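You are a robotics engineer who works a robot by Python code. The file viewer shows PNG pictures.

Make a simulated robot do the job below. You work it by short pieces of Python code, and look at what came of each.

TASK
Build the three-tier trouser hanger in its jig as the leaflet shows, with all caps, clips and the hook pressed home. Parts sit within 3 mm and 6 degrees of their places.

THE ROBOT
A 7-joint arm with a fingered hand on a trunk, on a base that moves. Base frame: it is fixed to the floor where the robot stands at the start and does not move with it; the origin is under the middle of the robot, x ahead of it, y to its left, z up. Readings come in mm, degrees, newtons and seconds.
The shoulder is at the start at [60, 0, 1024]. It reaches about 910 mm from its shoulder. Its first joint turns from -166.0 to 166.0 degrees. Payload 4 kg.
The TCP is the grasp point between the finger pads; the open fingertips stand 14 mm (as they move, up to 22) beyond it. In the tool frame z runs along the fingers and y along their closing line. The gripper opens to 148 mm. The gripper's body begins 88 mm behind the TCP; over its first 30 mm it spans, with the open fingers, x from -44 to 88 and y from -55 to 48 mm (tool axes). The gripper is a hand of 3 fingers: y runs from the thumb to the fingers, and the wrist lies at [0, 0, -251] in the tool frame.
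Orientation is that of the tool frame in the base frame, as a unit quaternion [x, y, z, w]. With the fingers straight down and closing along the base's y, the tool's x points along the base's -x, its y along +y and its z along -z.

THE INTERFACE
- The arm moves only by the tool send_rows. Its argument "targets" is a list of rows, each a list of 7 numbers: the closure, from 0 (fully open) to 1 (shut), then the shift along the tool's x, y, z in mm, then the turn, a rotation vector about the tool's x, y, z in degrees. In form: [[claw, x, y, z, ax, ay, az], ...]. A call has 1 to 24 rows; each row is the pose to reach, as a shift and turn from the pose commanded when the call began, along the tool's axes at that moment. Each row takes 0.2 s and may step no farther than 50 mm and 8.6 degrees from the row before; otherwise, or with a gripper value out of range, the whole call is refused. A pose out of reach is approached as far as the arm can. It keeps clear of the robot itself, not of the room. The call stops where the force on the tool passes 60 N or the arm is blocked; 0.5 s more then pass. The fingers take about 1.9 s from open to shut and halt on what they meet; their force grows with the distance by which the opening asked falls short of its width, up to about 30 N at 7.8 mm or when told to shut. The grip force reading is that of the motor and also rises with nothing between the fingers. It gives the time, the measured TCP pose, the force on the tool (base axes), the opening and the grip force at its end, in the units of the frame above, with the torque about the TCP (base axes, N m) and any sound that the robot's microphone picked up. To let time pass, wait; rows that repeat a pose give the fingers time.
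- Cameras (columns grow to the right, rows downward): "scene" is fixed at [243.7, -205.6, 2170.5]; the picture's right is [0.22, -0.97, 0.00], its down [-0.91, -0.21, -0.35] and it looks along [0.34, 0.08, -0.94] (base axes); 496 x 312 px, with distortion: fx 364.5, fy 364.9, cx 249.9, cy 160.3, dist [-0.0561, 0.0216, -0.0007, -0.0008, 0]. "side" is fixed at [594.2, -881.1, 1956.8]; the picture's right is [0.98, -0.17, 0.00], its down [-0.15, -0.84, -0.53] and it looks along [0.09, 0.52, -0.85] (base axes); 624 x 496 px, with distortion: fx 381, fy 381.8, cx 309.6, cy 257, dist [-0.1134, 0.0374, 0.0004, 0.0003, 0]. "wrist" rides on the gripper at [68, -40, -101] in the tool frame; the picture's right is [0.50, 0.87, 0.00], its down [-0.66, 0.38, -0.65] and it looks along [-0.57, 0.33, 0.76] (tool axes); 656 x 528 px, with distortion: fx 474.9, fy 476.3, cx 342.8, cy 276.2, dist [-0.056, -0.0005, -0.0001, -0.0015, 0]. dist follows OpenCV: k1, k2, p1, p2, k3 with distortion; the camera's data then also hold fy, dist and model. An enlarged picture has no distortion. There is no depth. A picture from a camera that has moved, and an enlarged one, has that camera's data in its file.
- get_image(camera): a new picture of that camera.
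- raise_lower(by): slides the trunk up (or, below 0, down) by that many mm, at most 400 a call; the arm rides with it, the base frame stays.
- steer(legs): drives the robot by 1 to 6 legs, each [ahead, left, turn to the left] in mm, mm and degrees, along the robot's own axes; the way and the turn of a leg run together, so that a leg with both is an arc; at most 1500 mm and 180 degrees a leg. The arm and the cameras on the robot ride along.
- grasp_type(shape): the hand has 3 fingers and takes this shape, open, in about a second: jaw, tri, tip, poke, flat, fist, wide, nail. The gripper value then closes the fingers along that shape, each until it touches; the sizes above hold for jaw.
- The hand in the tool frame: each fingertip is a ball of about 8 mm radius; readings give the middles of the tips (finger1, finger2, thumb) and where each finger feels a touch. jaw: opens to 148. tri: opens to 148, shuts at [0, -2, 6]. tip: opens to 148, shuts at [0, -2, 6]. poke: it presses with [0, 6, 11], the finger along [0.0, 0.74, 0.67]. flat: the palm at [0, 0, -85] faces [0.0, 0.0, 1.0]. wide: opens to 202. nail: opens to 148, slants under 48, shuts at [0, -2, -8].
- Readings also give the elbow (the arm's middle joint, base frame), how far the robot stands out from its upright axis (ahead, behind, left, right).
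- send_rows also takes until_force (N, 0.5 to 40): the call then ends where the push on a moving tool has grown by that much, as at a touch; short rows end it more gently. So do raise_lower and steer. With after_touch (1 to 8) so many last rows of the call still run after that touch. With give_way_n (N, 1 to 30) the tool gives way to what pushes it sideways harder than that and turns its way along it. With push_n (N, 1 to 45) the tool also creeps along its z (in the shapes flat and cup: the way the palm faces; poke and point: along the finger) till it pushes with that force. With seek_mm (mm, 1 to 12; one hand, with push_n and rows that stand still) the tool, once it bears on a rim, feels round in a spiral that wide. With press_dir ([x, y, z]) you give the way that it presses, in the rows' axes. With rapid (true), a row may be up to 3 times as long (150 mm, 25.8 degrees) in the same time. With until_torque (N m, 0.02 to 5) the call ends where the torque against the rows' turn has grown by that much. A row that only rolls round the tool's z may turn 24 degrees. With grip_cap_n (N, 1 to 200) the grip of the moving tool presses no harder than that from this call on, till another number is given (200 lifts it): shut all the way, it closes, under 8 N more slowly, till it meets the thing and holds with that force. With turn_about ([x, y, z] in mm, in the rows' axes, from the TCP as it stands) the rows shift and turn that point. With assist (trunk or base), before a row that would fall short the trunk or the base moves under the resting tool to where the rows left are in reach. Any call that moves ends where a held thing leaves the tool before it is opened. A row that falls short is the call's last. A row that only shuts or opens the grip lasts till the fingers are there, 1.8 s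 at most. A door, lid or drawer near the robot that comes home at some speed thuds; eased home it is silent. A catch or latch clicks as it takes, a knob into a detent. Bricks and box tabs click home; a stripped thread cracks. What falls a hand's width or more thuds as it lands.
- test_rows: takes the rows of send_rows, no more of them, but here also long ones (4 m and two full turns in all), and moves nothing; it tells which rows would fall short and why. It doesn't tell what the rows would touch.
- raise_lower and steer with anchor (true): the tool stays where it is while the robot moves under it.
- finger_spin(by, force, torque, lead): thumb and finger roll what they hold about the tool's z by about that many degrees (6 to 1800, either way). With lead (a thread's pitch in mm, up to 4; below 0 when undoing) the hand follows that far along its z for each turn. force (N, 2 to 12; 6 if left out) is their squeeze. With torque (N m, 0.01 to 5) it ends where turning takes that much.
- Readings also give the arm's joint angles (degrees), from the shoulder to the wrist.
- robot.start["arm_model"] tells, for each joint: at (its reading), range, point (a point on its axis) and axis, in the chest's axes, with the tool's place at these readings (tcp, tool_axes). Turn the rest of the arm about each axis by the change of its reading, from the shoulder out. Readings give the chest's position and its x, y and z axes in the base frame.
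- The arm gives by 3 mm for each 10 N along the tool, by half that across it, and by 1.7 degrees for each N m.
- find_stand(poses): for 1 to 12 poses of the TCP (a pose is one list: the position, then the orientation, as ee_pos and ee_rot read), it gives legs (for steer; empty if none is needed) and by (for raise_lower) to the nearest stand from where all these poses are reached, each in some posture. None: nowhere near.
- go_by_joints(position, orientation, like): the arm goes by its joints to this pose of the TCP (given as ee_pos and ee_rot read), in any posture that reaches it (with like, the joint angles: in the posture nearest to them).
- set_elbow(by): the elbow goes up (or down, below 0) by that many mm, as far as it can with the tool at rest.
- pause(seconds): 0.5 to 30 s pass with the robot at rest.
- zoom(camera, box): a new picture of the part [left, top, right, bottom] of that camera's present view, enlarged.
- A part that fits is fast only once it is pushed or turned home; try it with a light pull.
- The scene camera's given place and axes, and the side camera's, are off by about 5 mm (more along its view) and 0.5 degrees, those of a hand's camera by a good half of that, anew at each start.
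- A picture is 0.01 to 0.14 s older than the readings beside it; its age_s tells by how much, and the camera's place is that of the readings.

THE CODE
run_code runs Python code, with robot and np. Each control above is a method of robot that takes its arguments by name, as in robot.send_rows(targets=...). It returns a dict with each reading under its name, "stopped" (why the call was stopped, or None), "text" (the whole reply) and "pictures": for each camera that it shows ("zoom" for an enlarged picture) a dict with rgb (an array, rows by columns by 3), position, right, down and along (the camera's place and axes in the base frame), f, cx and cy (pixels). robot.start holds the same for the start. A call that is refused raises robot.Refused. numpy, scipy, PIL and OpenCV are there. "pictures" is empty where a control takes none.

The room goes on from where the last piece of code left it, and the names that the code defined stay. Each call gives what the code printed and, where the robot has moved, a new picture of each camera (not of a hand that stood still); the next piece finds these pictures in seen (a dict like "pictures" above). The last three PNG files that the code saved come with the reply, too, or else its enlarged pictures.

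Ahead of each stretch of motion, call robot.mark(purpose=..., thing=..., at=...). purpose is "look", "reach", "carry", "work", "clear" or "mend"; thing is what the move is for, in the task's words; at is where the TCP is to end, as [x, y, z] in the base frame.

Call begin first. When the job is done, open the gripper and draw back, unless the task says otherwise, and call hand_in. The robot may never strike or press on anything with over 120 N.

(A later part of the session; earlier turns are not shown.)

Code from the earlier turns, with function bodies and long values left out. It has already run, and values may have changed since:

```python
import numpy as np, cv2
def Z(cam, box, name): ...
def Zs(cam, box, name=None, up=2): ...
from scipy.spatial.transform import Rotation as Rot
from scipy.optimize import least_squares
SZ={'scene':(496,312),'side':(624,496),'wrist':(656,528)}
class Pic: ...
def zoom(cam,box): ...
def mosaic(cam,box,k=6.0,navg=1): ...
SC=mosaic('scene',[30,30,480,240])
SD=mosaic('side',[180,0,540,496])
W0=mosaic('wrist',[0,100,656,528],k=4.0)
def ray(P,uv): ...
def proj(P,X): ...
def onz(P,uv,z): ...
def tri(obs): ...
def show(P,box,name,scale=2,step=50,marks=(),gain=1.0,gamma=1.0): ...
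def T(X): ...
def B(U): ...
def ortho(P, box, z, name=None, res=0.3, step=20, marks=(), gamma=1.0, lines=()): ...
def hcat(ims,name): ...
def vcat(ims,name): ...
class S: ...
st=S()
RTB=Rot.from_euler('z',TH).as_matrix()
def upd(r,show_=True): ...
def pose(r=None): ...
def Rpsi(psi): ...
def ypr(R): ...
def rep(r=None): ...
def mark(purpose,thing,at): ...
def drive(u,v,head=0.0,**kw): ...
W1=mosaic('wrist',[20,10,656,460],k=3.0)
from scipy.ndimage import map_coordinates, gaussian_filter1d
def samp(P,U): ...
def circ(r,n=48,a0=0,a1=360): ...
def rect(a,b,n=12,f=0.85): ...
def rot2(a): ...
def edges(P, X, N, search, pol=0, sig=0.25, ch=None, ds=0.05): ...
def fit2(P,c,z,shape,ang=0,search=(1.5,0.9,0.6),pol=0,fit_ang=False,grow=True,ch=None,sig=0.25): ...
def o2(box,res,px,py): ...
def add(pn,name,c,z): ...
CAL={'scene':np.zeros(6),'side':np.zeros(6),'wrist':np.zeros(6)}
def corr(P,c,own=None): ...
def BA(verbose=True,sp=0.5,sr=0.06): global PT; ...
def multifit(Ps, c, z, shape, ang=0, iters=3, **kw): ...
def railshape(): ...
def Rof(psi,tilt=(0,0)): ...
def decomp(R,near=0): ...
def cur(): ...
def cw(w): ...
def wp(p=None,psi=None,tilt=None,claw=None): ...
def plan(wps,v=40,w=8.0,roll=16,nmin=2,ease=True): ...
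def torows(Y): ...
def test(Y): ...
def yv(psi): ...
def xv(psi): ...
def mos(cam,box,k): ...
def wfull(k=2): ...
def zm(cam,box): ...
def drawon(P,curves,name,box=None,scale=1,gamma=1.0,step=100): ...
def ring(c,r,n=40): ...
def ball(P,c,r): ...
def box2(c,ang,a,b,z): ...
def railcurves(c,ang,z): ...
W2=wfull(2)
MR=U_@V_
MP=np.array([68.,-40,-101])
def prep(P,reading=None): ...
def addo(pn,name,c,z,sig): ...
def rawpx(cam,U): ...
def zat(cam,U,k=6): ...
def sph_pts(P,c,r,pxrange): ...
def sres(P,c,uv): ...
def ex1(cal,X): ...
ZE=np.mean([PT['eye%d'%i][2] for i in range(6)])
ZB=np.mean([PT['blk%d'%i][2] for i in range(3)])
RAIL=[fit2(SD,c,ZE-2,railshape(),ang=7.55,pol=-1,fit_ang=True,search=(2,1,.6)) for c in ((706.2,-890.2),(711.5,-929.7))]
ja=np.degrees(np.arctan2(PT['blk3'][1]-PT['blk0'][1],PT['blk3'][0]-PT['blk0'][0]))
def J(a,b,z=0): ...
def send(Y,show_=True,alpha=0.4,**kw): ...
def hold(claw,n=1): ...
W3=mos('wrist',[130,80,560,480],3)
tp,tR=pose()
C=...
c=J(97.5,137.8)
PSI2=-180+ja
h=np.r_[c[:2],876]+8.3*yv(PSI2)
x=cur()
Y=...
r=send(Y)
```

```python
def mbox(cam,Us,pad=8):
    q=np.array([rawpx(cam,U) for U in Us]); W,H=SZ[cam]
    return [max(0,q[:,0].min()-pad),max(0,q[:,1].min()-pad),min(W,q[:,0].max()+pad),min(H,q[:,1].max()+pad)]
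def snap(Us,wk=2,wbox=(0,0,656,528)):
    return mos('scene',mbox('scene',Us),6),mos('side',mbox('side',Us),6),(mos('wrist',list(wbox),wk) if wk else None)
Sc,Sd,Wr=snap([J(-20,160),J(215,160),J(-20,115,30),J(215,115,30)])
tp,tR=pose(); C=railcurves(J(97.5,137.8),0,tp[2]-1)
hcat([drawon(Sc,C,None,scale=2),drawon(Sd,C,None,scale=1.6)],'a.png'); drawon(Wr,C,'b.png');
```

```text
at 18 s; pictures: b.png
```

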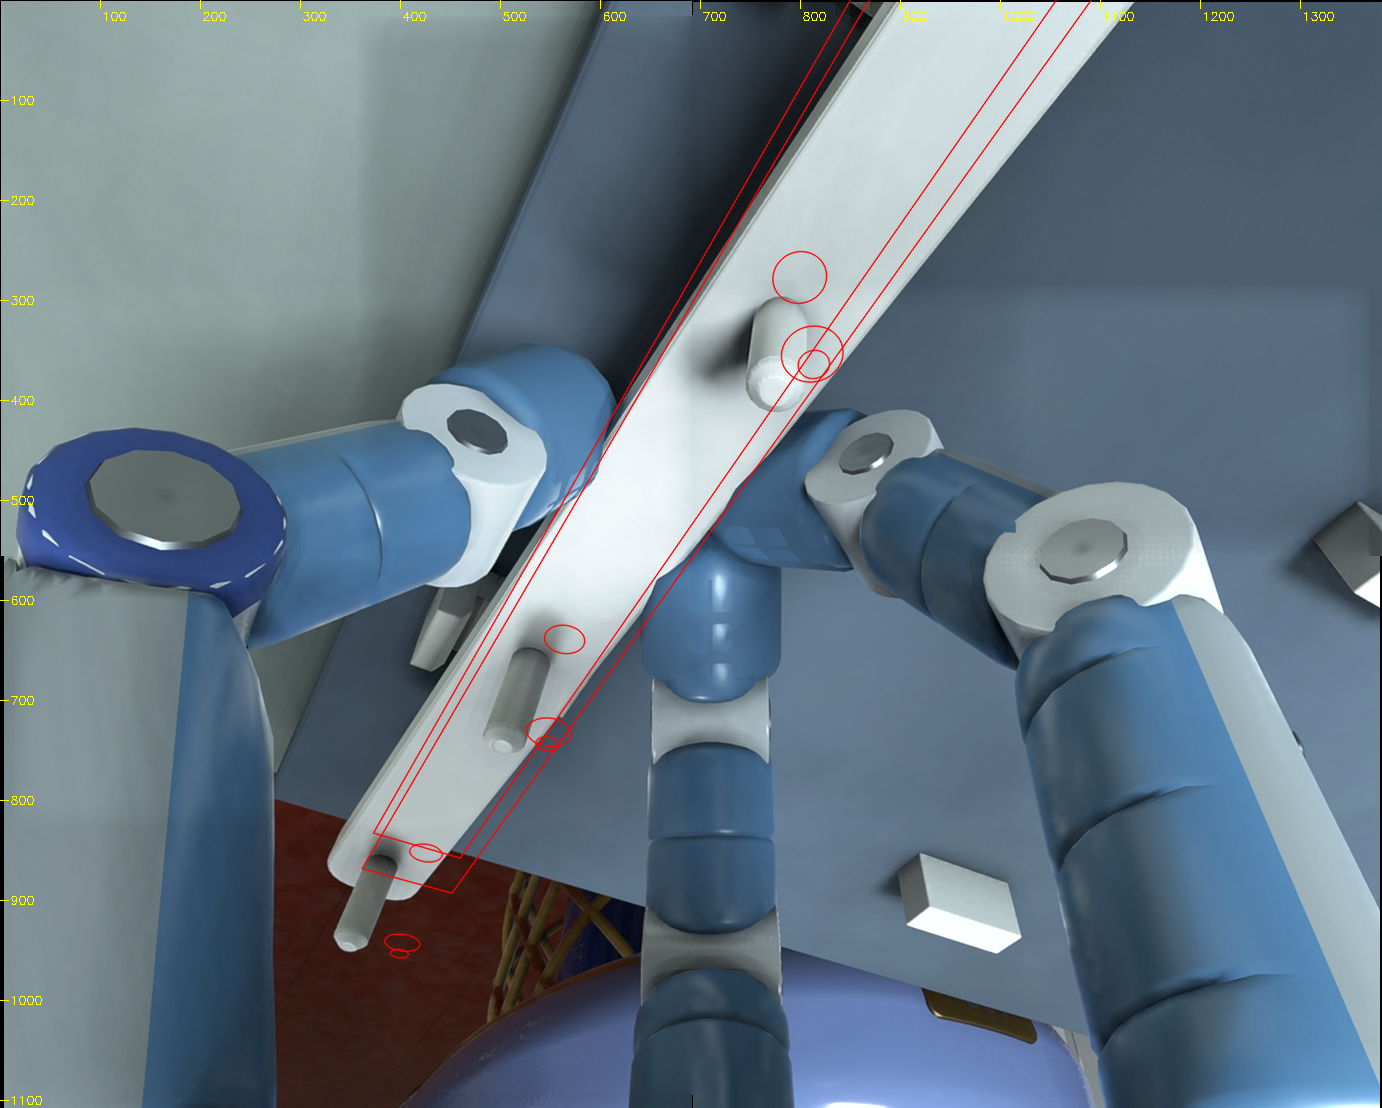

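View /workdir/runs/start0/a.png

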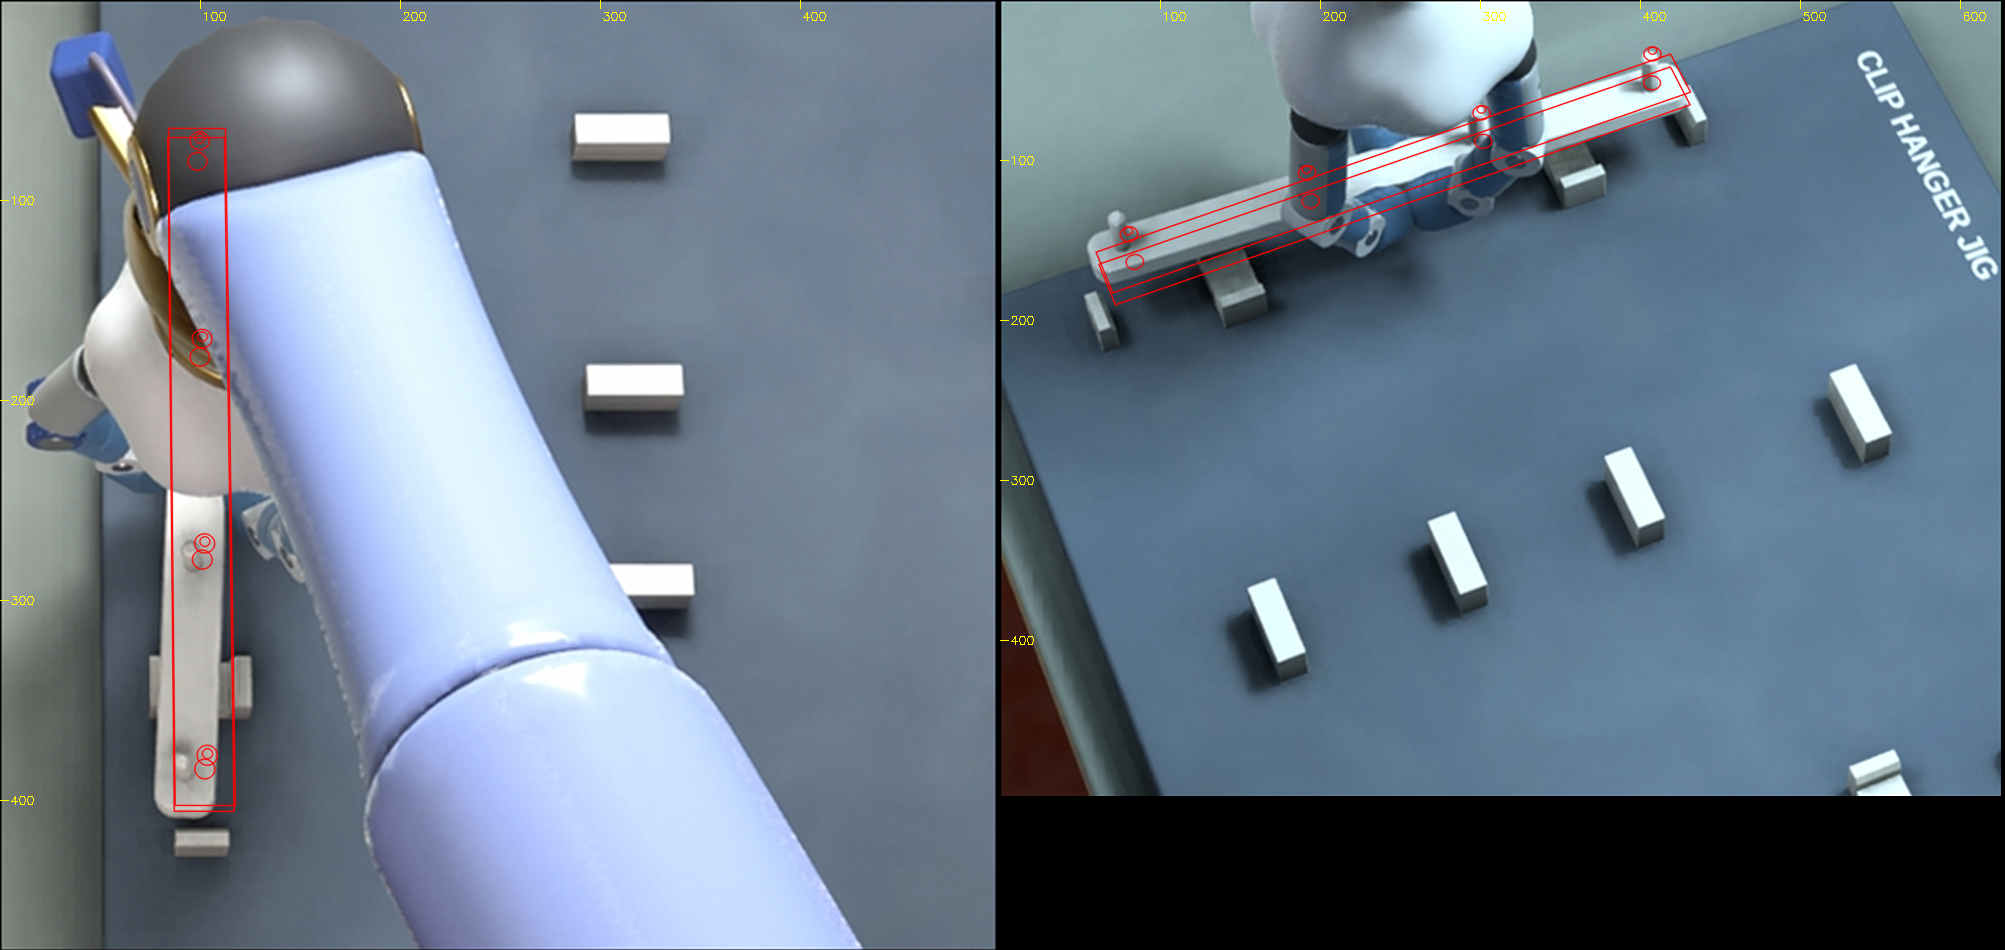

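```python
from scipy.spatial import ConvexHull
def prism(poly,z0,z1): poly=np.asarray(poly,float); return np.r_[np.c_[poly,np.full(len(poly),z0)],np.c_[poly,np.full(len(poly),z1)]]
def cpoly(c,r,n=24): a=np.linspace(0,2*np.pi,n,endpoint=False); return np.c_[c[0]+r*np.cos(a),c[1]+r*np.sin(a)]
def rpoly(a,b,r=0,c=(0,0)):
    if r==0: return np.array([[1,1],[1,-1],[-1,-1],[-1,1]])*[a/2,b/2]+c
    return np.vstack([cpoly((c[0]+sx*(a/2-r),c[1]+sy*(b/2-r)),r,16) for sx in(1,-1) for sy in(1,-1)])
def pin(c,z0,z1,r=3,ch=1.7): return np.r_[prism(cpoly(c,r),z0,z1-ch),np.c_[cpoly(c,r-ch),np.full(24,z1)]]
M_RAIL=[prism(rpoly(217,18,5.5),-8,0)]+[pin((s,0),0,18) for s in(-97.5,-32.5,32.5,97.5)]   # origin: middle of the top face
class Obj:
    def __init__(s,model,p,R=None,free=True,prior=None,keep=None,inner=False,col=None):
        s.m=model; s.p=np.array(p,float); s.R=np.eye(3) if R is None else np.array(R); s.free=free; s.prior=prior; s.keep=keep; s.inner=inner; s.col=col
def Rz(a): return Rot.from_euler('z',a,degrees=True).as_matrix()
def sil(P,o,sp=5.0):
    H=[]; out=[]
    for V in o.m:
        W=B(V@o.R.T+o.p)
        if (((W-P.pos)@P.R)[:,2]<15).any(): H.append(None); continue
        uv=proj(P,W); H.append((uv,ConvexHull(uv)))
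    for i,(V,hh) in enumerate(zip(o.m,H)):
        if hh is None: continue
        uv,h=hh; idx=h.vertices; cen=uv[idx].mean(0); pts_=[];nr=[];acc=0
        for a,b in zip(idx,np.roll(idx,-1)):
            d=uv[b]-uv[a]; L=np.linalg.norm(d)
            if L<1e-6: continue
            n=np.array([d[1],-d[0]])/L; n*=np.sign(n@(uv[a]-cen))
            t=np.arange(acc,L,sp); acc=(acc-L)%sp
            for q in t: pts_.append(V[a]+(V[b]-V[a])*q/L); nr.append(n)
        if not pts_: continue
        pts_=np.array(pts_); nr=np.array(nr); q=proj(P,B(pts_@o.R.T+o.p)); m=(q[:,0]>8)&(q[:,1]>8)&(q[:,0]<P.rgb.shape[1]-9)&(q[:,1]<P.rgb.shape[0]-9)
        for j,h2 in enumerate(H):
            if j!=i and h2 is not None and not(o.inner and j<i): m&=((q+nr*0.3)@h2[1].equations[:,:2].T+h2[1].equations[:,2]).max(1)>0
        if o.keep is not None: m&=o.keep(P,pts_)
        out.append((pts_[m],nr[m]))
    if not out: return np.zeros((0,3)),np.zeros((0,2))
    return np.vstack([a for a,b in out]),np.vstack([b for a,b in out])
def pedge(P,q,n,se,col=None):
    if not hasattr(P,'fl'): P.fl=[P.rgb[...,c].astype(np.float32) for c in range(3)]
    s=np.arange(-se-5,se+5.01,0.25); uv=q[:,None]+s[None,:,None]*n[:,None]; tg=np.c_[-n[:,1],n[:,0]]
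    I=np.mean([np.stack([map_coordinates(ch,[uv[...,1]+k*tg[:,1:],uv[...,0]+k*tg[:,:1]],order=1,mode='nearest') for ch in P.fl],-1) for k in(-1,0,1)],0)
    G=gaussian_filter1d(I,3.5,axis=1,order=1)*4
    g=np.linalg.norm(G,axis=-1)/1.73 if col is None else -(G@np.asarray(col,float))
    sc=np.where(np.abs(s)[None]<=se,g*np.exp(-0.35*(s/se)**2)[None],-1e9); k=sc.argmax(1)
    return s[k],g[np.arange(len(k)),k]*(np.abs(s[k])<se-0.3)
def fit6(Ps,objs,search=(4,2.5,1.5,1,0.7),wp_=(0.7,0.08),verbose=True):
    fo=[o for o in objs if o.free]; fp=[P for P in Ps if P.cam=='wrist']
    for o in fo: o.p0=o.p.copy(); o.R00=o.R.copy()
    x=np.zeros(6*len(fo)+6*len(fp))
    def setx(x):
        for i,o in enumerate(fo): o.p=o.p0+x[6*i:6*i+3]; o.R=Rot.from_rotvec(np.radians(x[6*i+3:6*i+6])).as_matrix()@o.R00
        for i,P in enumerate(fp): P.own=x[6*(len(fo)+i):6*(len(fo)+i)+6].copy(); corr(P,CAL['wrist'],P.own)
    setx(x)
    for se in search:
        D=[]
        for P in Ps:
            for o in objs:
                V,n=sil(P,o,10 if P.cam=='wrist' else 4)
                if len(V)<3: continue
                W=B(V@o.R.T+o.p); q=proj(P,W); pxmm=P.f/np.linalg.norm(W-P.pos,axis=1)
                s,g_=pedge(P,q,n,max(1.5,se*np.median(pxmm)),o.col); m=g_>2.5
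                D.append((P,o,V[m],n[m],(q+s[:,None]*n)[m],np.sqrt(np.clip(g_[m]/12,0,1))/pxmm[m]))
        sg=max(0.12,se*0.15)
        def res(x):
            setx(x); r=[((proj(P,B(V@o.R.T+o.p))-t)*n).sum(1)*w/sg for P,o,V,n,t,w in D]
            return np.concatenate(r)
        pw=np.concatenate([1/np.array(o.prior or [30,30,30,20,20,20],float) for o in fo]+[1/np.array([wp_[0]]*3+[wp_[1]]*3) for P in fp])*3
        for it in range(6):
            r0=res(x); Jm=np.array([(res(x+1e-3*e)-r0)/1e-3 for e in np.eye(len(x))]).T; w=1/(1+r0**2)
            Hs=Jm.T@(Jm*w[:,None])+np.diag(pw**2); x=x-np.linalg.solve(Hs,Jm.T@(w*r0)+pw**2*x)
        setx(x)
    if verbose:
        sd=3*np.sqrt(np.diag(np.linalg.inv(Hs)))
        for i,o in enumerate(fo): print('obj',o.p,'rpy',Rot.from_matrix(o.R).as_euler('xyz',degrees=True),'+-',sd[6*i:6*i+6])
        for P in fp: print('wrist own',RTB.T@P.own[:3],RTB.T@P.own[3:])
        print('inliers',[(P.cam,len(V),int((np.abs(((proj(P,B(V@o.R.T+o.p))-t)*n).sum(1)*w)<0.25).sum())) for P,o,V,n,t,w in D])
def dots(P,objs,box=None,scale=1,gamma=1.0,step=100):
    if box is None: box=[0,0,P.rgb.shape[1],P.rgb.shape[0]]
    im=show(P,box,None,scale=scale,step=step,gamma=gamma)
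    for o in objs:
        V,n=sil(P,o,6/scale)
        if len(V)==0: continue
        for q in (proj(P,B(V@o.R.T+o.p))-[int(box[0]),int(box[1])])*scale: cv2.circle(im,(int(q[0]*16),int(q[1]*16)),12,(255,0,0) if o.free else (255,255,0),-1,cv2.LINE_AA,4)
    return im
def fromtop(m): return m
ZP=ZB-17.2
M_BLK=[prism(rpoly(10,30,0,(a,0)),-17.2,0) for a in(0,65,130)]+[prism(rpoly(10,30,0,(215,0)),-17.2,-0.15)]
JIG=Obj(M_BLK,J(0,0),Rz(ja),free=False)
rail=Obj(M_RAIL,[588,-304,877.5],Rot.from_euler('xyz',[-6,0,-3.2],degrees=True).as_matrix(),keep=lambda P,V:(np.abs(V[:,0])>24)&((P.cam!='scene')|(V[:,0]<-20)),inner=False,col=(1,0,0))
# rough start from the pin tips
obs=[(Wr,32.5,(772,387)),(Wr,-32.5,(502,746)),(Wr,-97.5,(349,943)),(Sd,-97.5,((1117-1001)/1.6,215/1.6)),(Sd,97.5,((1652-1001)/1.6,52/1.6)),(Sc,-97.5,(91,378))]
base=[(Wr,32.5,(782,325)),(Wr,-32.5,(531,662)),(Wr,-97.5,(382,862))]
def rr(x):
    R=Rot.from_euler('xyz',x[3:],degrees=True).as_matrix()
    return np.concatenate([proj(P,B(x[:3]+R@[s,0,18]))-q for P,s,q in obs]+[(proj(P,B(x[:3]+R@[s,0,0]))-q)*.5 for P,s,q in base])
s=least_squares(rr,[588,-304,877,0,0,0]); print(s.x,s.fun)
rail.p=s.x[:3]; rail.R=Rot.from_euler('xyz',s.x[3:],degrees=True).as_matrix()
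fit6([Sc,Sd,Wr],[rail,JIG],search=(2,1.5,1,.7))
hcat([dots(Wr,[rail,JIG],[250,0,1200,1000]),np.vstack([dots(Sd,[rail,JIG],[30,0,450,250],2),dots(Sc,[rail,JIG],[0,200,420,450],2)])],'a.png')
```

```text
[ 586.52 -304.86  880.42   -7.37   -0.91   -2.57] [ 1.57  0.91 -2.07  0.39 -0.97  2.39 -3.14  0.97 -4.81 -0.63 -1.34  4.52  1.27 -4.99  2.15 -2.69  3.08 -1.87]
obj [ 587.29 -304.19  880.3 ] rpy [-11.68  -0.44  -2.89] +- [0.12 0.09 0.14 0.49 0.08 0.05]
wrist own [ 0.39 -0.28 -0.9 ] [ 0.03 -0.04  0.03]
inliers [('scene', 55, 38), ('scene', 91, 57), ('side', 126, 115), ('side', 147, 94), ('wrist', 212, 195), ('wrist', 26, 14)]
at 18 s; pictures: a.png
```

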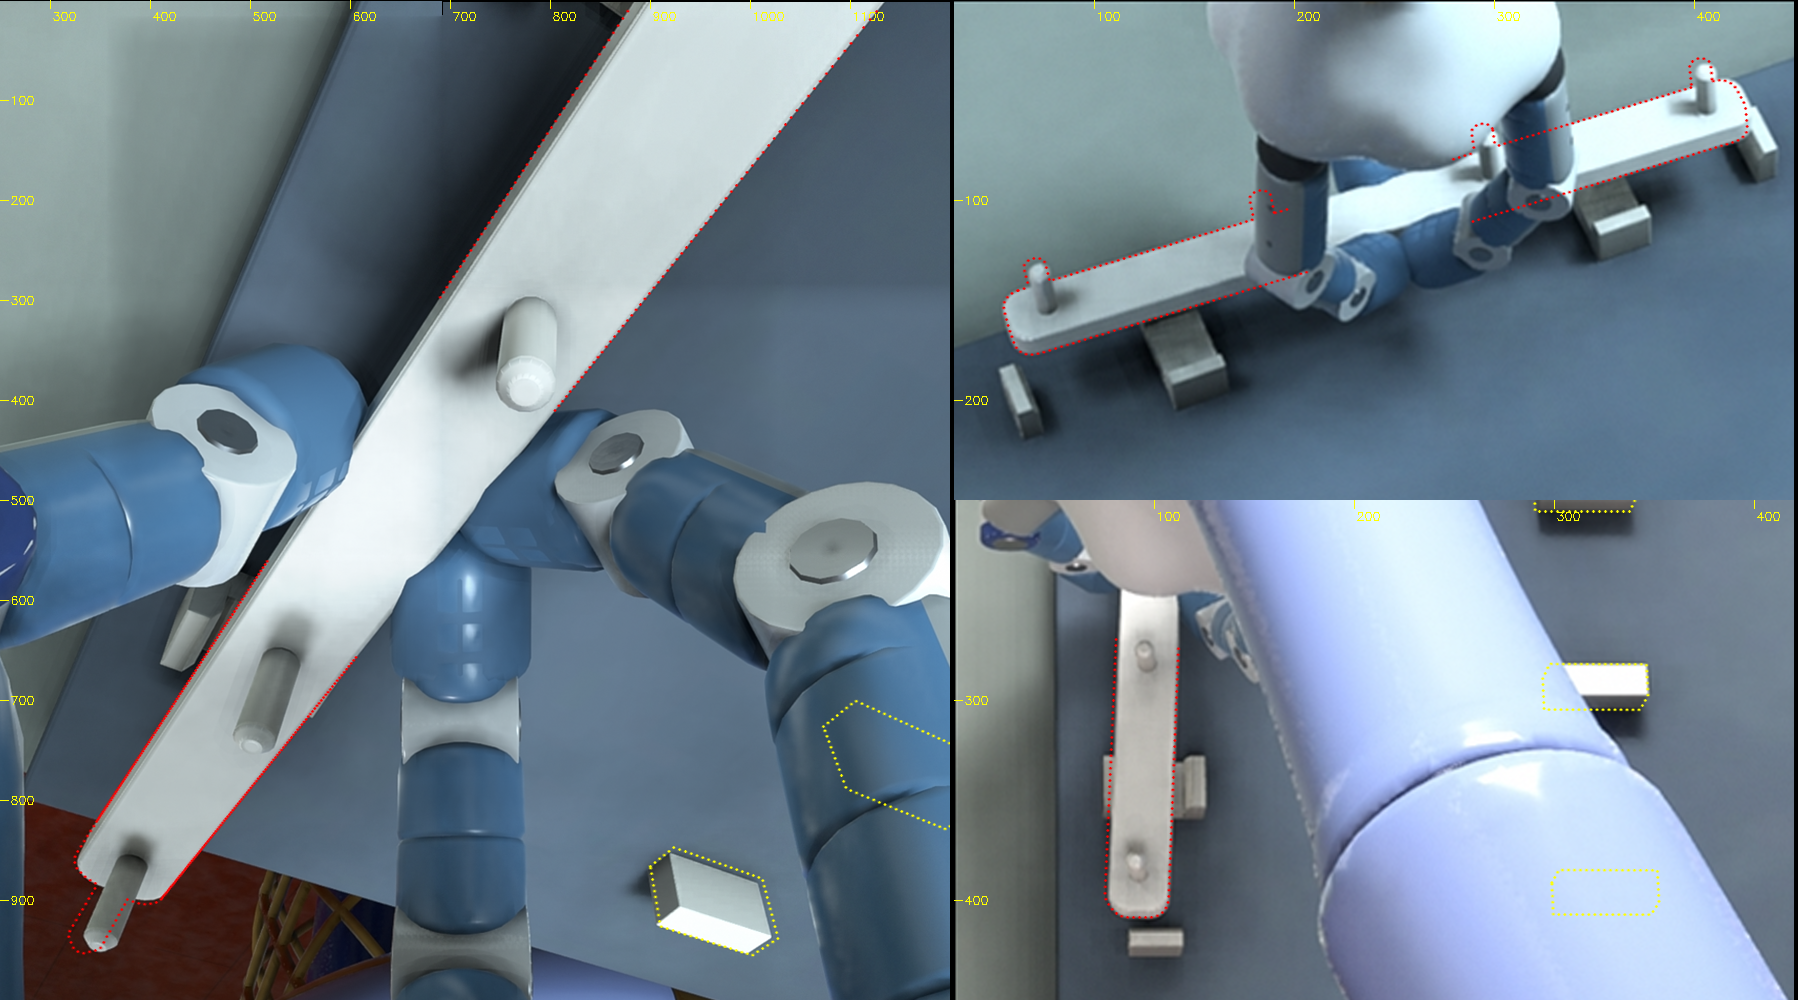

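```python
def fitdims(Ps,build,x0,search=(2,1.2,.8,.6),prior=None,sp=None):
    # build(x) -> list of Obj ; fits the numbers x to the outlines
    x=np.array(x0,float)
    def locate(o,V):
        # keeps points tied to the model's vertices by least squares over small changes
        return V
    for se in search:
        objs=build(x); D=[]
        for P in Ps:
            for k,o in enumerate(objs):
                V,n=sil(P,o,10 if P.cam=='wrist' else 3)
                if len(V)<3: continue
                W=B(V@o.R.T+o.p); q=proj(P,W); pxmm=P.f/np.linalg.norm(W-P.pos,axis=1)
                s,g_=pedge(P,q,n,max(1.5,se*np.median(pxmm)),o.col); m=g_>2.5
                if m.sum()==0: continue
                # primitive of each point
                pi=np.array([np.abs((q[m]@ (E:=ConvexHull(proj(P,B(Vv@o.R.T+o.p))).equations)[:,:2].T+E[:,2]).max(1)) if (((B(Vv@o.R.T+o.p)-P.pos)@P.R)[:,2]>15).all() else np.full(m.sum(),1e9) for Vv in o.m]).argmin(0)
                D.append((P,k,pi,(q+s[:,None]*n)[m],np.sqrt(np.clip(g_[m]/12,0,1))/pxmm[m]))
        sg=max(0.12,se*0.15)
        def res(x):
            objs=build(x); out=[]
            for P,k,pi,t,w in D:
                o=objs[k]; r=np.zeros(len(t))
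                for j in set(pi):
                    E=ConvexHull(proj(P,B(o.m[j]@o.R.T+o.p))).equations; r[pi==j]=(t[pi==j]@E[:,:2].T+E[:,2]).max(1)
                out.append(r*w/sg)
            return np.concatenate(out)
        pw=3/np.array(prior if prior is not None else [5]*len(x),float)
        for it in range(4):
            r0=res(x); Jm=np.array([(res(x+1e-2*e)-r0)/1e-2 for e in np.eye(len(x))]).T; w=1/(1+r0**2)
            Hs=Jm.T@(Jm*w[:,None])+np.diag(pw**2); x=x-np.linalg.solve(Hs,Jm.T@(w*r0)+pw**2*(x-x0))
    print('dims',x,'+-',3*np.sqrt(np.diag(np.linalg.inv(Hs))),'inl',(np.abs(r0)<2).mean())
    return x
def railmodel(L,Wd,t,h,rc=5.5,ch=0.7):
    return [np.r_[prism(rpoly(L,Wd,rc),-t+ch,-ch),prism(rpoly(L-2*ch,Wd-2*ch,rc-ch),-t,0)]]+[pin((s,0),0,h) for s in(-97.5,-32.5,32.5,97.5)]
def bld(x): return [Obj(railmodel(*x[:4],ch=abs(x[11])),[x[5+3*i],x[6+3*i],x[4]],Rz(x[7+3*i]),inner=True) for i in(0,1)]
x=fitdims([SC,SD,W1,W2],bld,np.array([217,18,7,17,841,*RAIL[0][0],RAIL[0][2],*RAIL[1][0],RAIL[1][2],0.5]))
M_RAIL=railmodel(*x[:4],ch=abs(x[11])); RD=x.copy()
def bld(x): return [Obj([prism(rpoly(x[0],x[1],0,(a,0)),-x[2],0) for a in(0,65,130,215)],J(x[3],x[4],x[5]),Rz(ja+x[6]),col=(1,0,0))]
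x=fitdims([SC,SD,W0,W1],bld,np.array([10,30,16,0,0,0,0.]))
JIG=bld(x)[0]; JIG.free=False
rail.m=M_RAIL; rail.inner=True; rail.col=None; rail.p=s.x[:3]; rail.R=Rot.from_euler('xyz',s.x[3:],degrees=True).as_matrix()
fit6([Sc,Sd,Wr],[rail,JIG],search=(2,1.5,1,.7))
hcat([dots(Wr,[rail,JIG],[250,0,1200,1000]),np.vstack([dots(Sd,[rail,JIG],[30,0,450,250],2),dots(Sc,[rail,JIG],[0,200,420,450],2)])],'a.png')
```

```text
dims [ 218.56   17.81    8.02   16.75  841.83  706.27 -890.27    7.51  711.53 -929.92    7.48    0.72] +- [0.1  0.03 0.2  0.13 0.1  0.04 0.01 0.01 0.04 0.01 0.01 0.11] inl 0.9231850117096019
dims [ 9.97 29.71 15.45 -0.01  0.02  0.03 -0.01] +- [0.07 0.12 0.12 0.03 0.09 0.08 0.03] inl 0.949343339587242
obj [ 587.78 -305.09  881.03] rpy [-5.09 -0.45 -2.88] +- [0.06 0.06 0.1  0.22 0.07 0.04]
wrist own [ 2.08 -0.49  0.24] [ 0.03 -0.02  0.03]
inliers [('scene', 93, 83), ('scene', 83, 76), ('side', 183, 153), ('side', 117, 110), ('wrist', 290, 274), ('wrist', 47, 40)]
at 18 s; pictures: a.png
```

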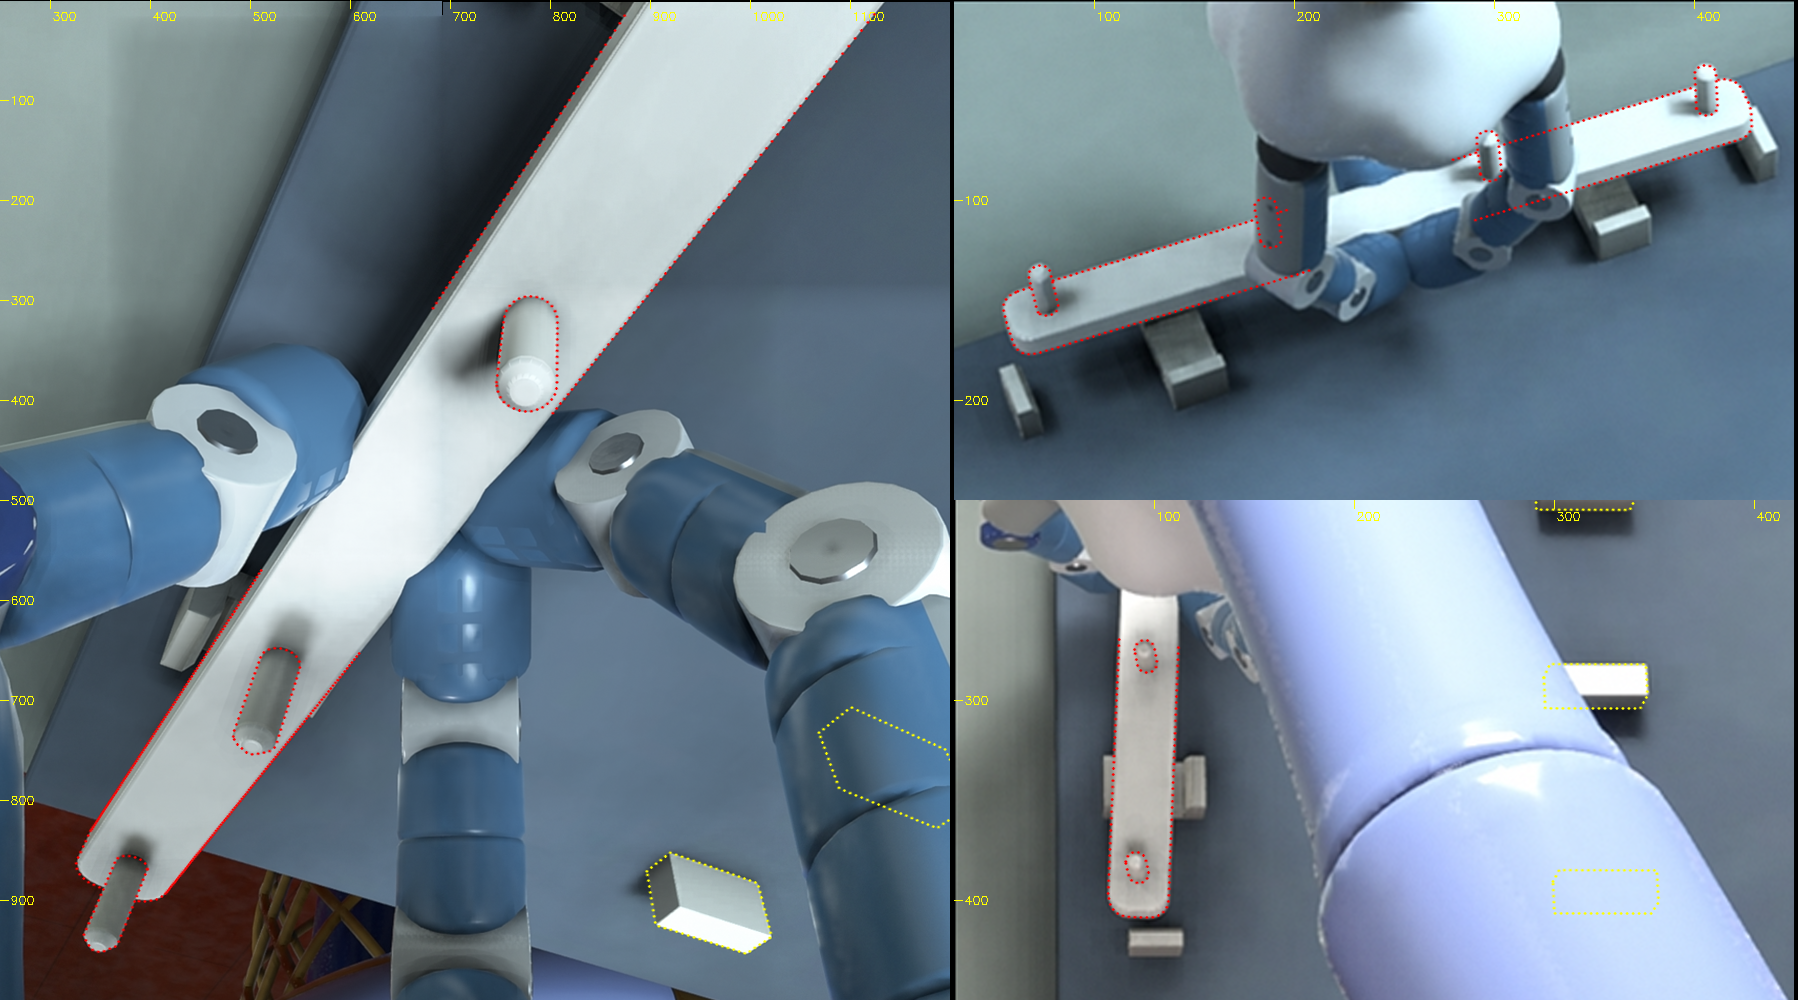

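```python
def truetool(P):
    c=CAL['wrist']; Rc=P.R@Rot.from_rotvec(np.radians(c[3:])).as_matrix().T; R=Rc@MR.T; p=P.pos-Rc@c[:3]-R@MP
    return RTB.T@p,RTB.T@R
def sync(P,rot=False):
    p,R=truetool(P); x=cur(); print('true-belief',p-x[:3],Rot.from_matrix(R@Rof(x[3],x[4:6]).T).as_rotvec(degrees=True))
    st.cmd=(p,R if rot else Rof(x[3],x[4:6]))
def handfor(o,p,R):
    x=cur(); dR=R@o.R.T; Rn=dR@Rof(x[3],x[4:6]); pn=np.asarray(p)+dR@(x[:3]-o.p); psi,tl=decomp(Rn,x[3]); return wp(pn,psi,tl)
def grab(o):
    x=cur(); Rt=Rof(x[3],x[4:6]); o.rel=(Rt.T@(o.p-x[:3]),Rt.T@o.R)
def follow(o):
    x=cur(); Rt=Rof(x[3],x[4:6]); o.p=x[:3]+Rt@o.rel[0]; o.R=Rt@o.rel[1]
print(Wr.posg-(np.array(st.r['ee_pos'])+Rot.from_quat(st.r['ee_rot']).as_matrix()@MP))
sync(Wr); grab(rail); print(rail.rel[0])
tgt=J(97.5,137.85,10.5); w_=handfor(rail,tgt,Rz(ja)); print(w_)
r=send(plan([w_],v=6,w=2,nmin=4),alpha=0); follow(rail)
Sc,Sd,Wr=snap([J(-20,160),J(215,160),J(-20,115,30),J(215,115,30)])
fit6([Sc,Sd,Wr],[rail,JIG],search=(2.5,1.5,1,.7),wp_=(1,.08)); print(tgt); sync(Wr)
hcat([dots(Wr,[rail,JIG],[250,0,1200,1000]),np.vstack([dots(Sd,[rail,JIG],[30,0,450,250],2),dots(Sc,[rail,JIG],[0,200,420,450],2)])],'a.png')
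```

```text
[ 1.49 -1.02  1.73]
true-belief [ 1.72 -0.64  2.36] [ 0.08  0.03 -0.04]
[ -3.13 -10.04  -1.62]
(array([ 593.47, -315.98,  863.64]), np.float64(-177.0068924817709), array([5.12, 0.49]), None)
t 19.4 pos [ 591.4  -314.61  860.6 ] yaw/lean [-177.17   -0.37    5.09] F [-0.14  0.75 -1.1 ] Tq [-0.01  0.02 -0.03] w 21.7 g 18.4 stop None
   tips [[5.2, 5.1, 4.6], [-8.2, 4.1, 1.2], [0.4, -23.2, 5.4]] elbow [ 319.62 -417.58 1267.1 ] q [-62.5, 39.2, -39.1, 95.7, 35.0, 54.9, 96.8] chest [ 130.67 -616.   1023.3 ]
    {'touch': [[3.7, 0.9, 4.2], [-6.4, -0.3, 3.1], [0.4, -17.6, 4.7]], "joints allow a turn about the tool's z of": [90.0, -340.0]}
   reading-aim [-2.07  1.36 -3.04] [-0.03 -0.11 -0.17]
obj [ 590.91 -305.97  863.58] rpy [-0.21 -0.23 -0.07] +- [0.06 0.06 0.11 0.22 0.07 0.04]
wrist own [2.17 0.15 0.42] [ 0.02 -0.01  0.02]
inliers [('scene', 91, 85), ('scene', 55, 52), ('side', 160, 143), ('side', 115, 109), ('wrist', 288, 279), ('wrist', 43, 43)]
[ 589.84 -306.31  866.16]
true-belief [ 1.2   0.35 -2.37] [-0.07 -0.15 -0.18]
at 19 s; pictures: scene, wrist, side, a.png
```

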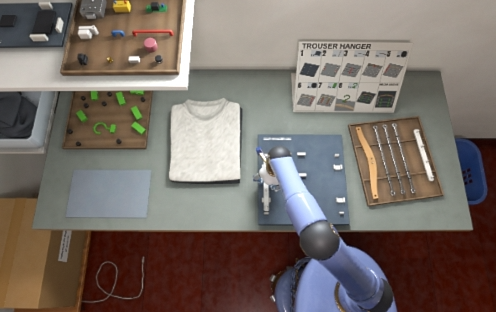

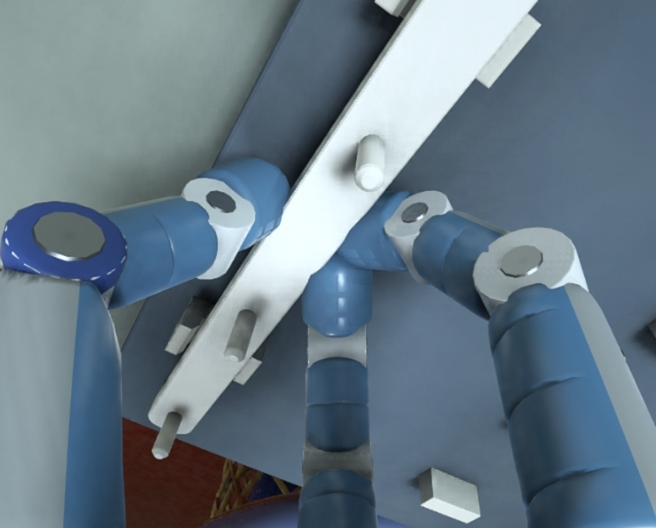

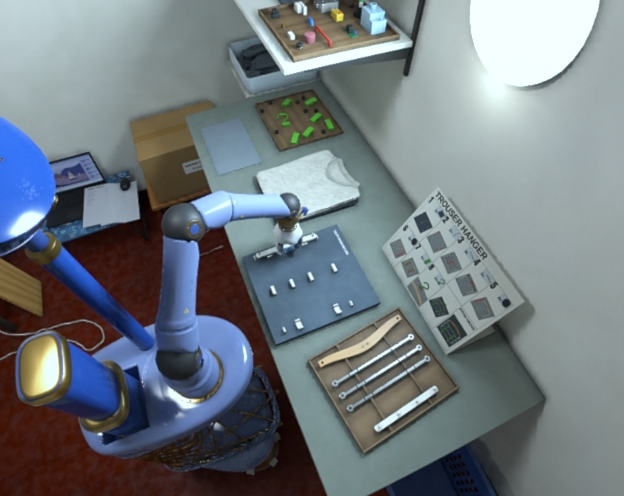

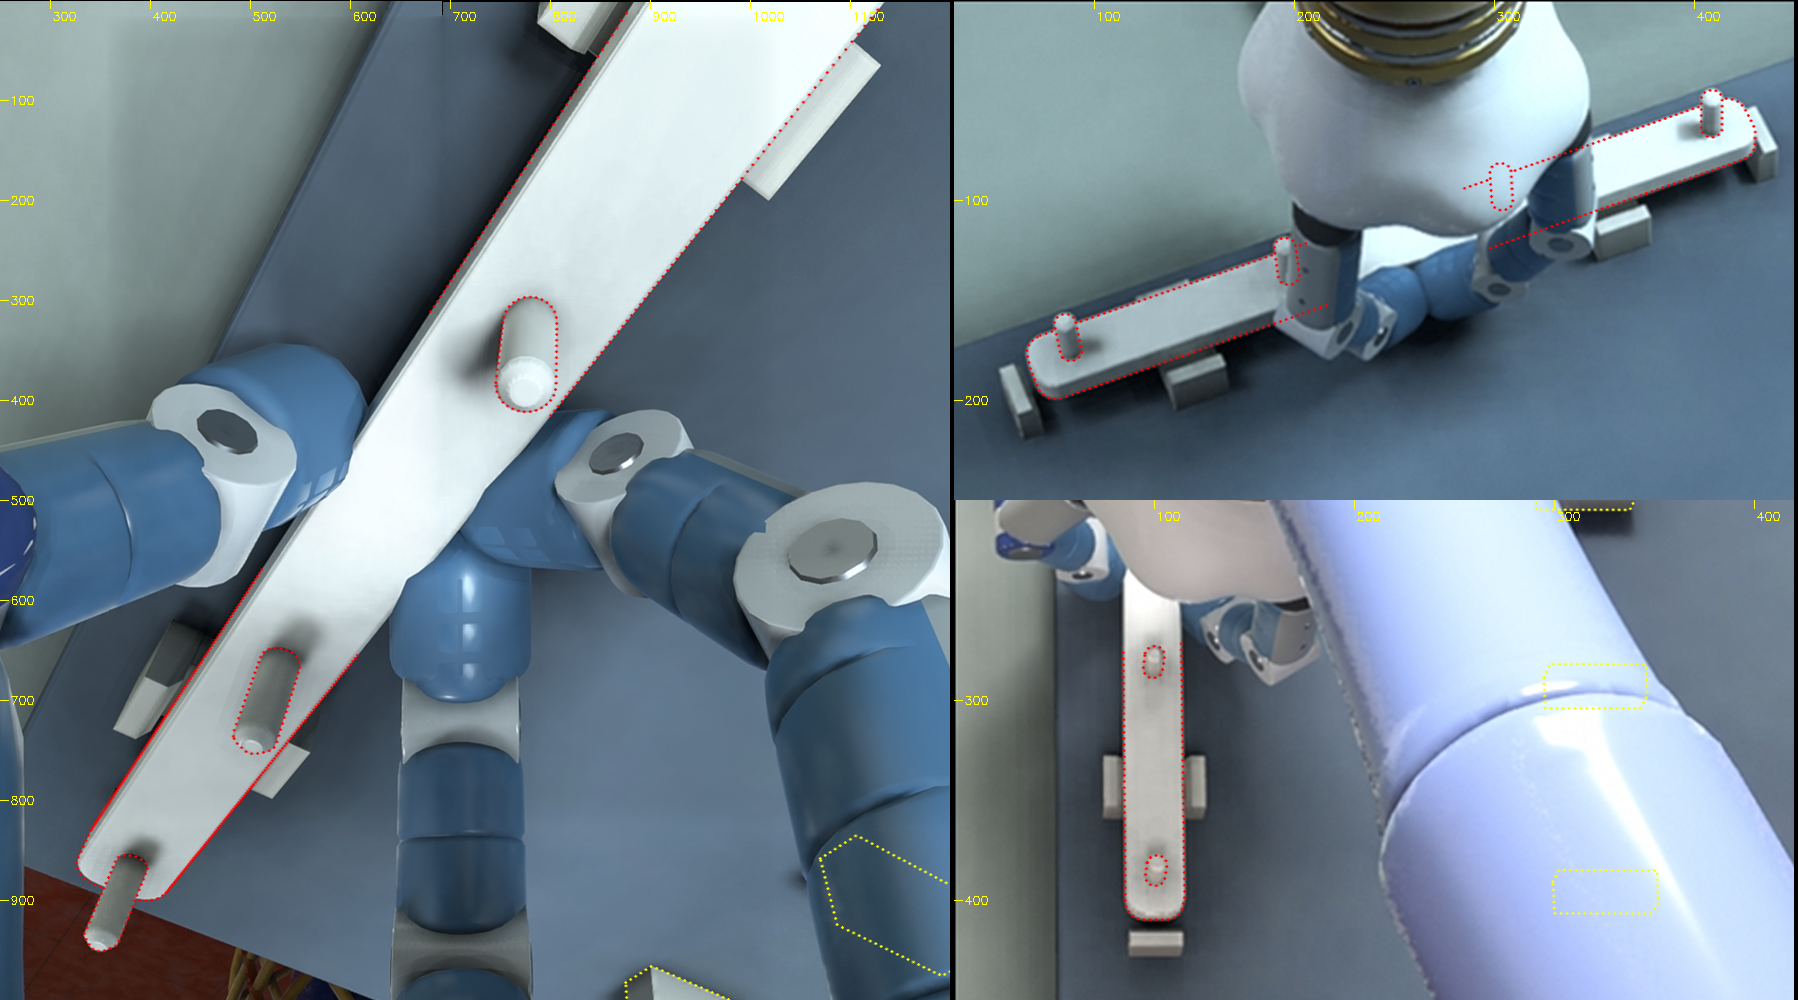

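```python
grab(rail)
Y=plan([handfor(rail,J(97.5,137.85,6.5),Rz(ja)),handfor(rail,J(97.5,137.85,-2.0),Rz(ja))],v=1.5,nmin=4)
r=send(Y,until_force=4); follow(rail); print(rail.p)
Sc,Sd,Wr=snap([J(-20,160),J(215,160),J(-20,115,30),J(215,115,30)])
rail.p=J(97.5,137.85,0)
fit6([Sc,Sd,Wr],[rail,JIG],search=(2.5,1.5,1,.7),wp_=(1.5,.08))
hcat([dots(Wr,[rail,JIG],[250,0,1200,1000]),np.vstack([dots(Sd,[rail,JIG],[30,0,450,250],2),dots(Sc,[rail,JIG],[0,200,420,450],2)])],'a.png')
```

```text
t 21.8 pos [ 591.54 -315.36  853.4 ] yaw/lean [-176.95   -0.81    5.36] F [-0.27 -0.76  1.3 ] Tq [ 0.04 -0.01  0.03] w 21.7 g 18.4 stop stopped in row 9: the force on the tool changed by as much as was asked; the commanded pose now lies on the row's line, as far along as the tool got
   tips [[3.9, 4.9, 3.9], [-8.2, 4.1, 1.2], [0.4, -23.2, 5.4]] elbow [ 321.94 -414.11 1261.6 ] q [-62.5, 40.3, -39.6, 95.8, 36.8, 54.8, 94.9] chest [ 130.55 -616.07 1023.3 ]
    {'touch': [[3.8, 0.9, 3.2], [-7.3, -0.6, 2.8], [-0.2, -17.8, 5.0]], "joints allow a turn about the tool's z of": [90.0, -340.0], 'stopped in row 9': "the force on the tool changed by as much as was asked; the commanded pose now lies on the row's line, as far along as the tool got"}
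time: 21.8
ee_pos: [646.4, -177.6, 853.4]
ee_rot: [0.989, 0.137, -0.011, -0.046]
ft_force: [-0.1, -0.8, 1.3]
wrist_torque: [0.04, 0.0, 0.03]
width: 21.7
grasp_force: 18.4
shape: jaw
fingertips: [[3.9, 4.9, 3.9], [-8.2, 4.1, 1.2], [0.4, -23.2, 5.4]]
touch: [[3.8, 0.9, 3.2], [-7.3, -0.6, 2.8], [-0.2, 
[ 587.77 -305.72  855.78]
obj [ 590.38 -306.15  856.06] rpy [ 0.24 -0.04  0.16] +- [0.06 0.06 0.11 0.22 0.07 0.04]
wrist own [ 2.46  0.16 -0.44] [ 0.03 -0.01  0.01]
inliers [('scene', 91, 82), ('scene', 62, 58), ('side', 153, 137), ('side', 117, 110), ('wrist', 289, 275), ('wrist', 29, 27)]
at 22 s; pictures: scene, wrist, side, a.png
```

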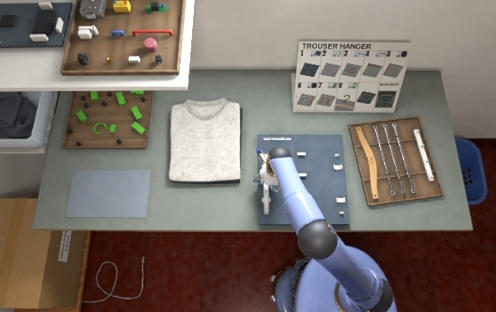

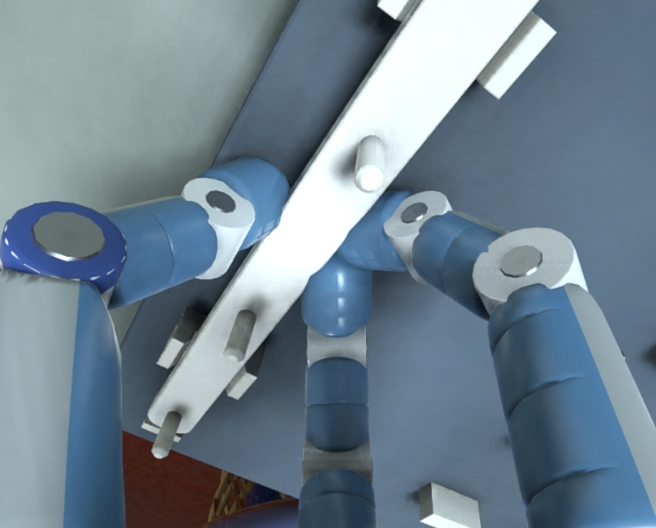

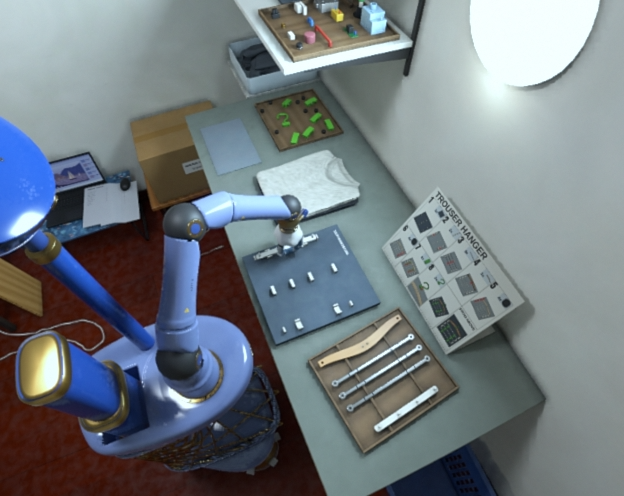

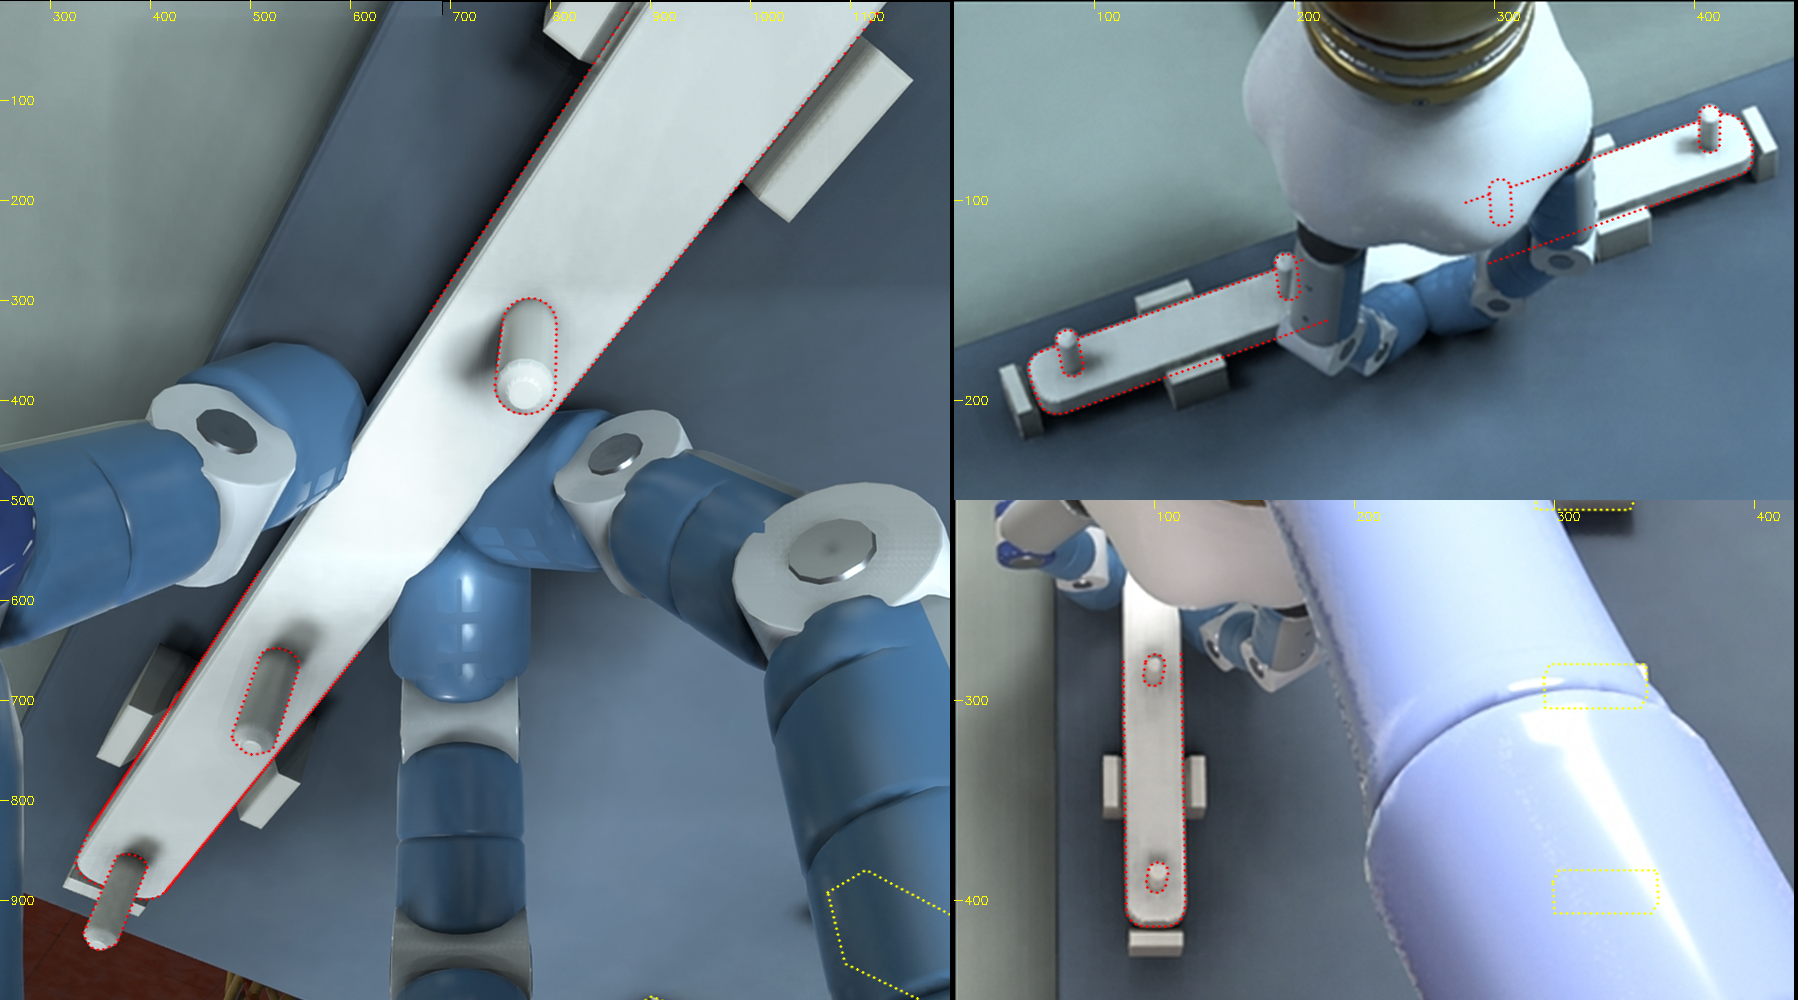

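```python
Sc2,Sd2,_=snap([[600,-950,840],[825,-910,840],[825,-950,840],[600,-900,860]],wk=0)
rail2=Obj(M_RAIL,[711.5,-932,841.8],Rz(7.5),inner=True,prior=[5,5,.3,.5,.1,3])
fit6([Sc2,Sd2],[rail2],search=(3,2,1.5,1,.7))
hcat([ortho(P,[680,750,-975,-905],836,res=0.15,step=10) for P in (Sc2,Sd2,W1)],'a.png')
a2=Rot.from_matrix(rail2.R).as_euler('xyz',degrees=True)[2]
def settle(Y,n=1): return np.vstack([Y]+[Y[-1:]]*n)
```

```text
obj [ 711.69 -931.08  841.94] rpy [-0.    0.02  7.76] +- [0.05 0.02 0.06 0.2  0.05 0.02]
inliers [('scene', 220, 215), ('side', 301, 286)]
at 22 s; pictures: a.png
```

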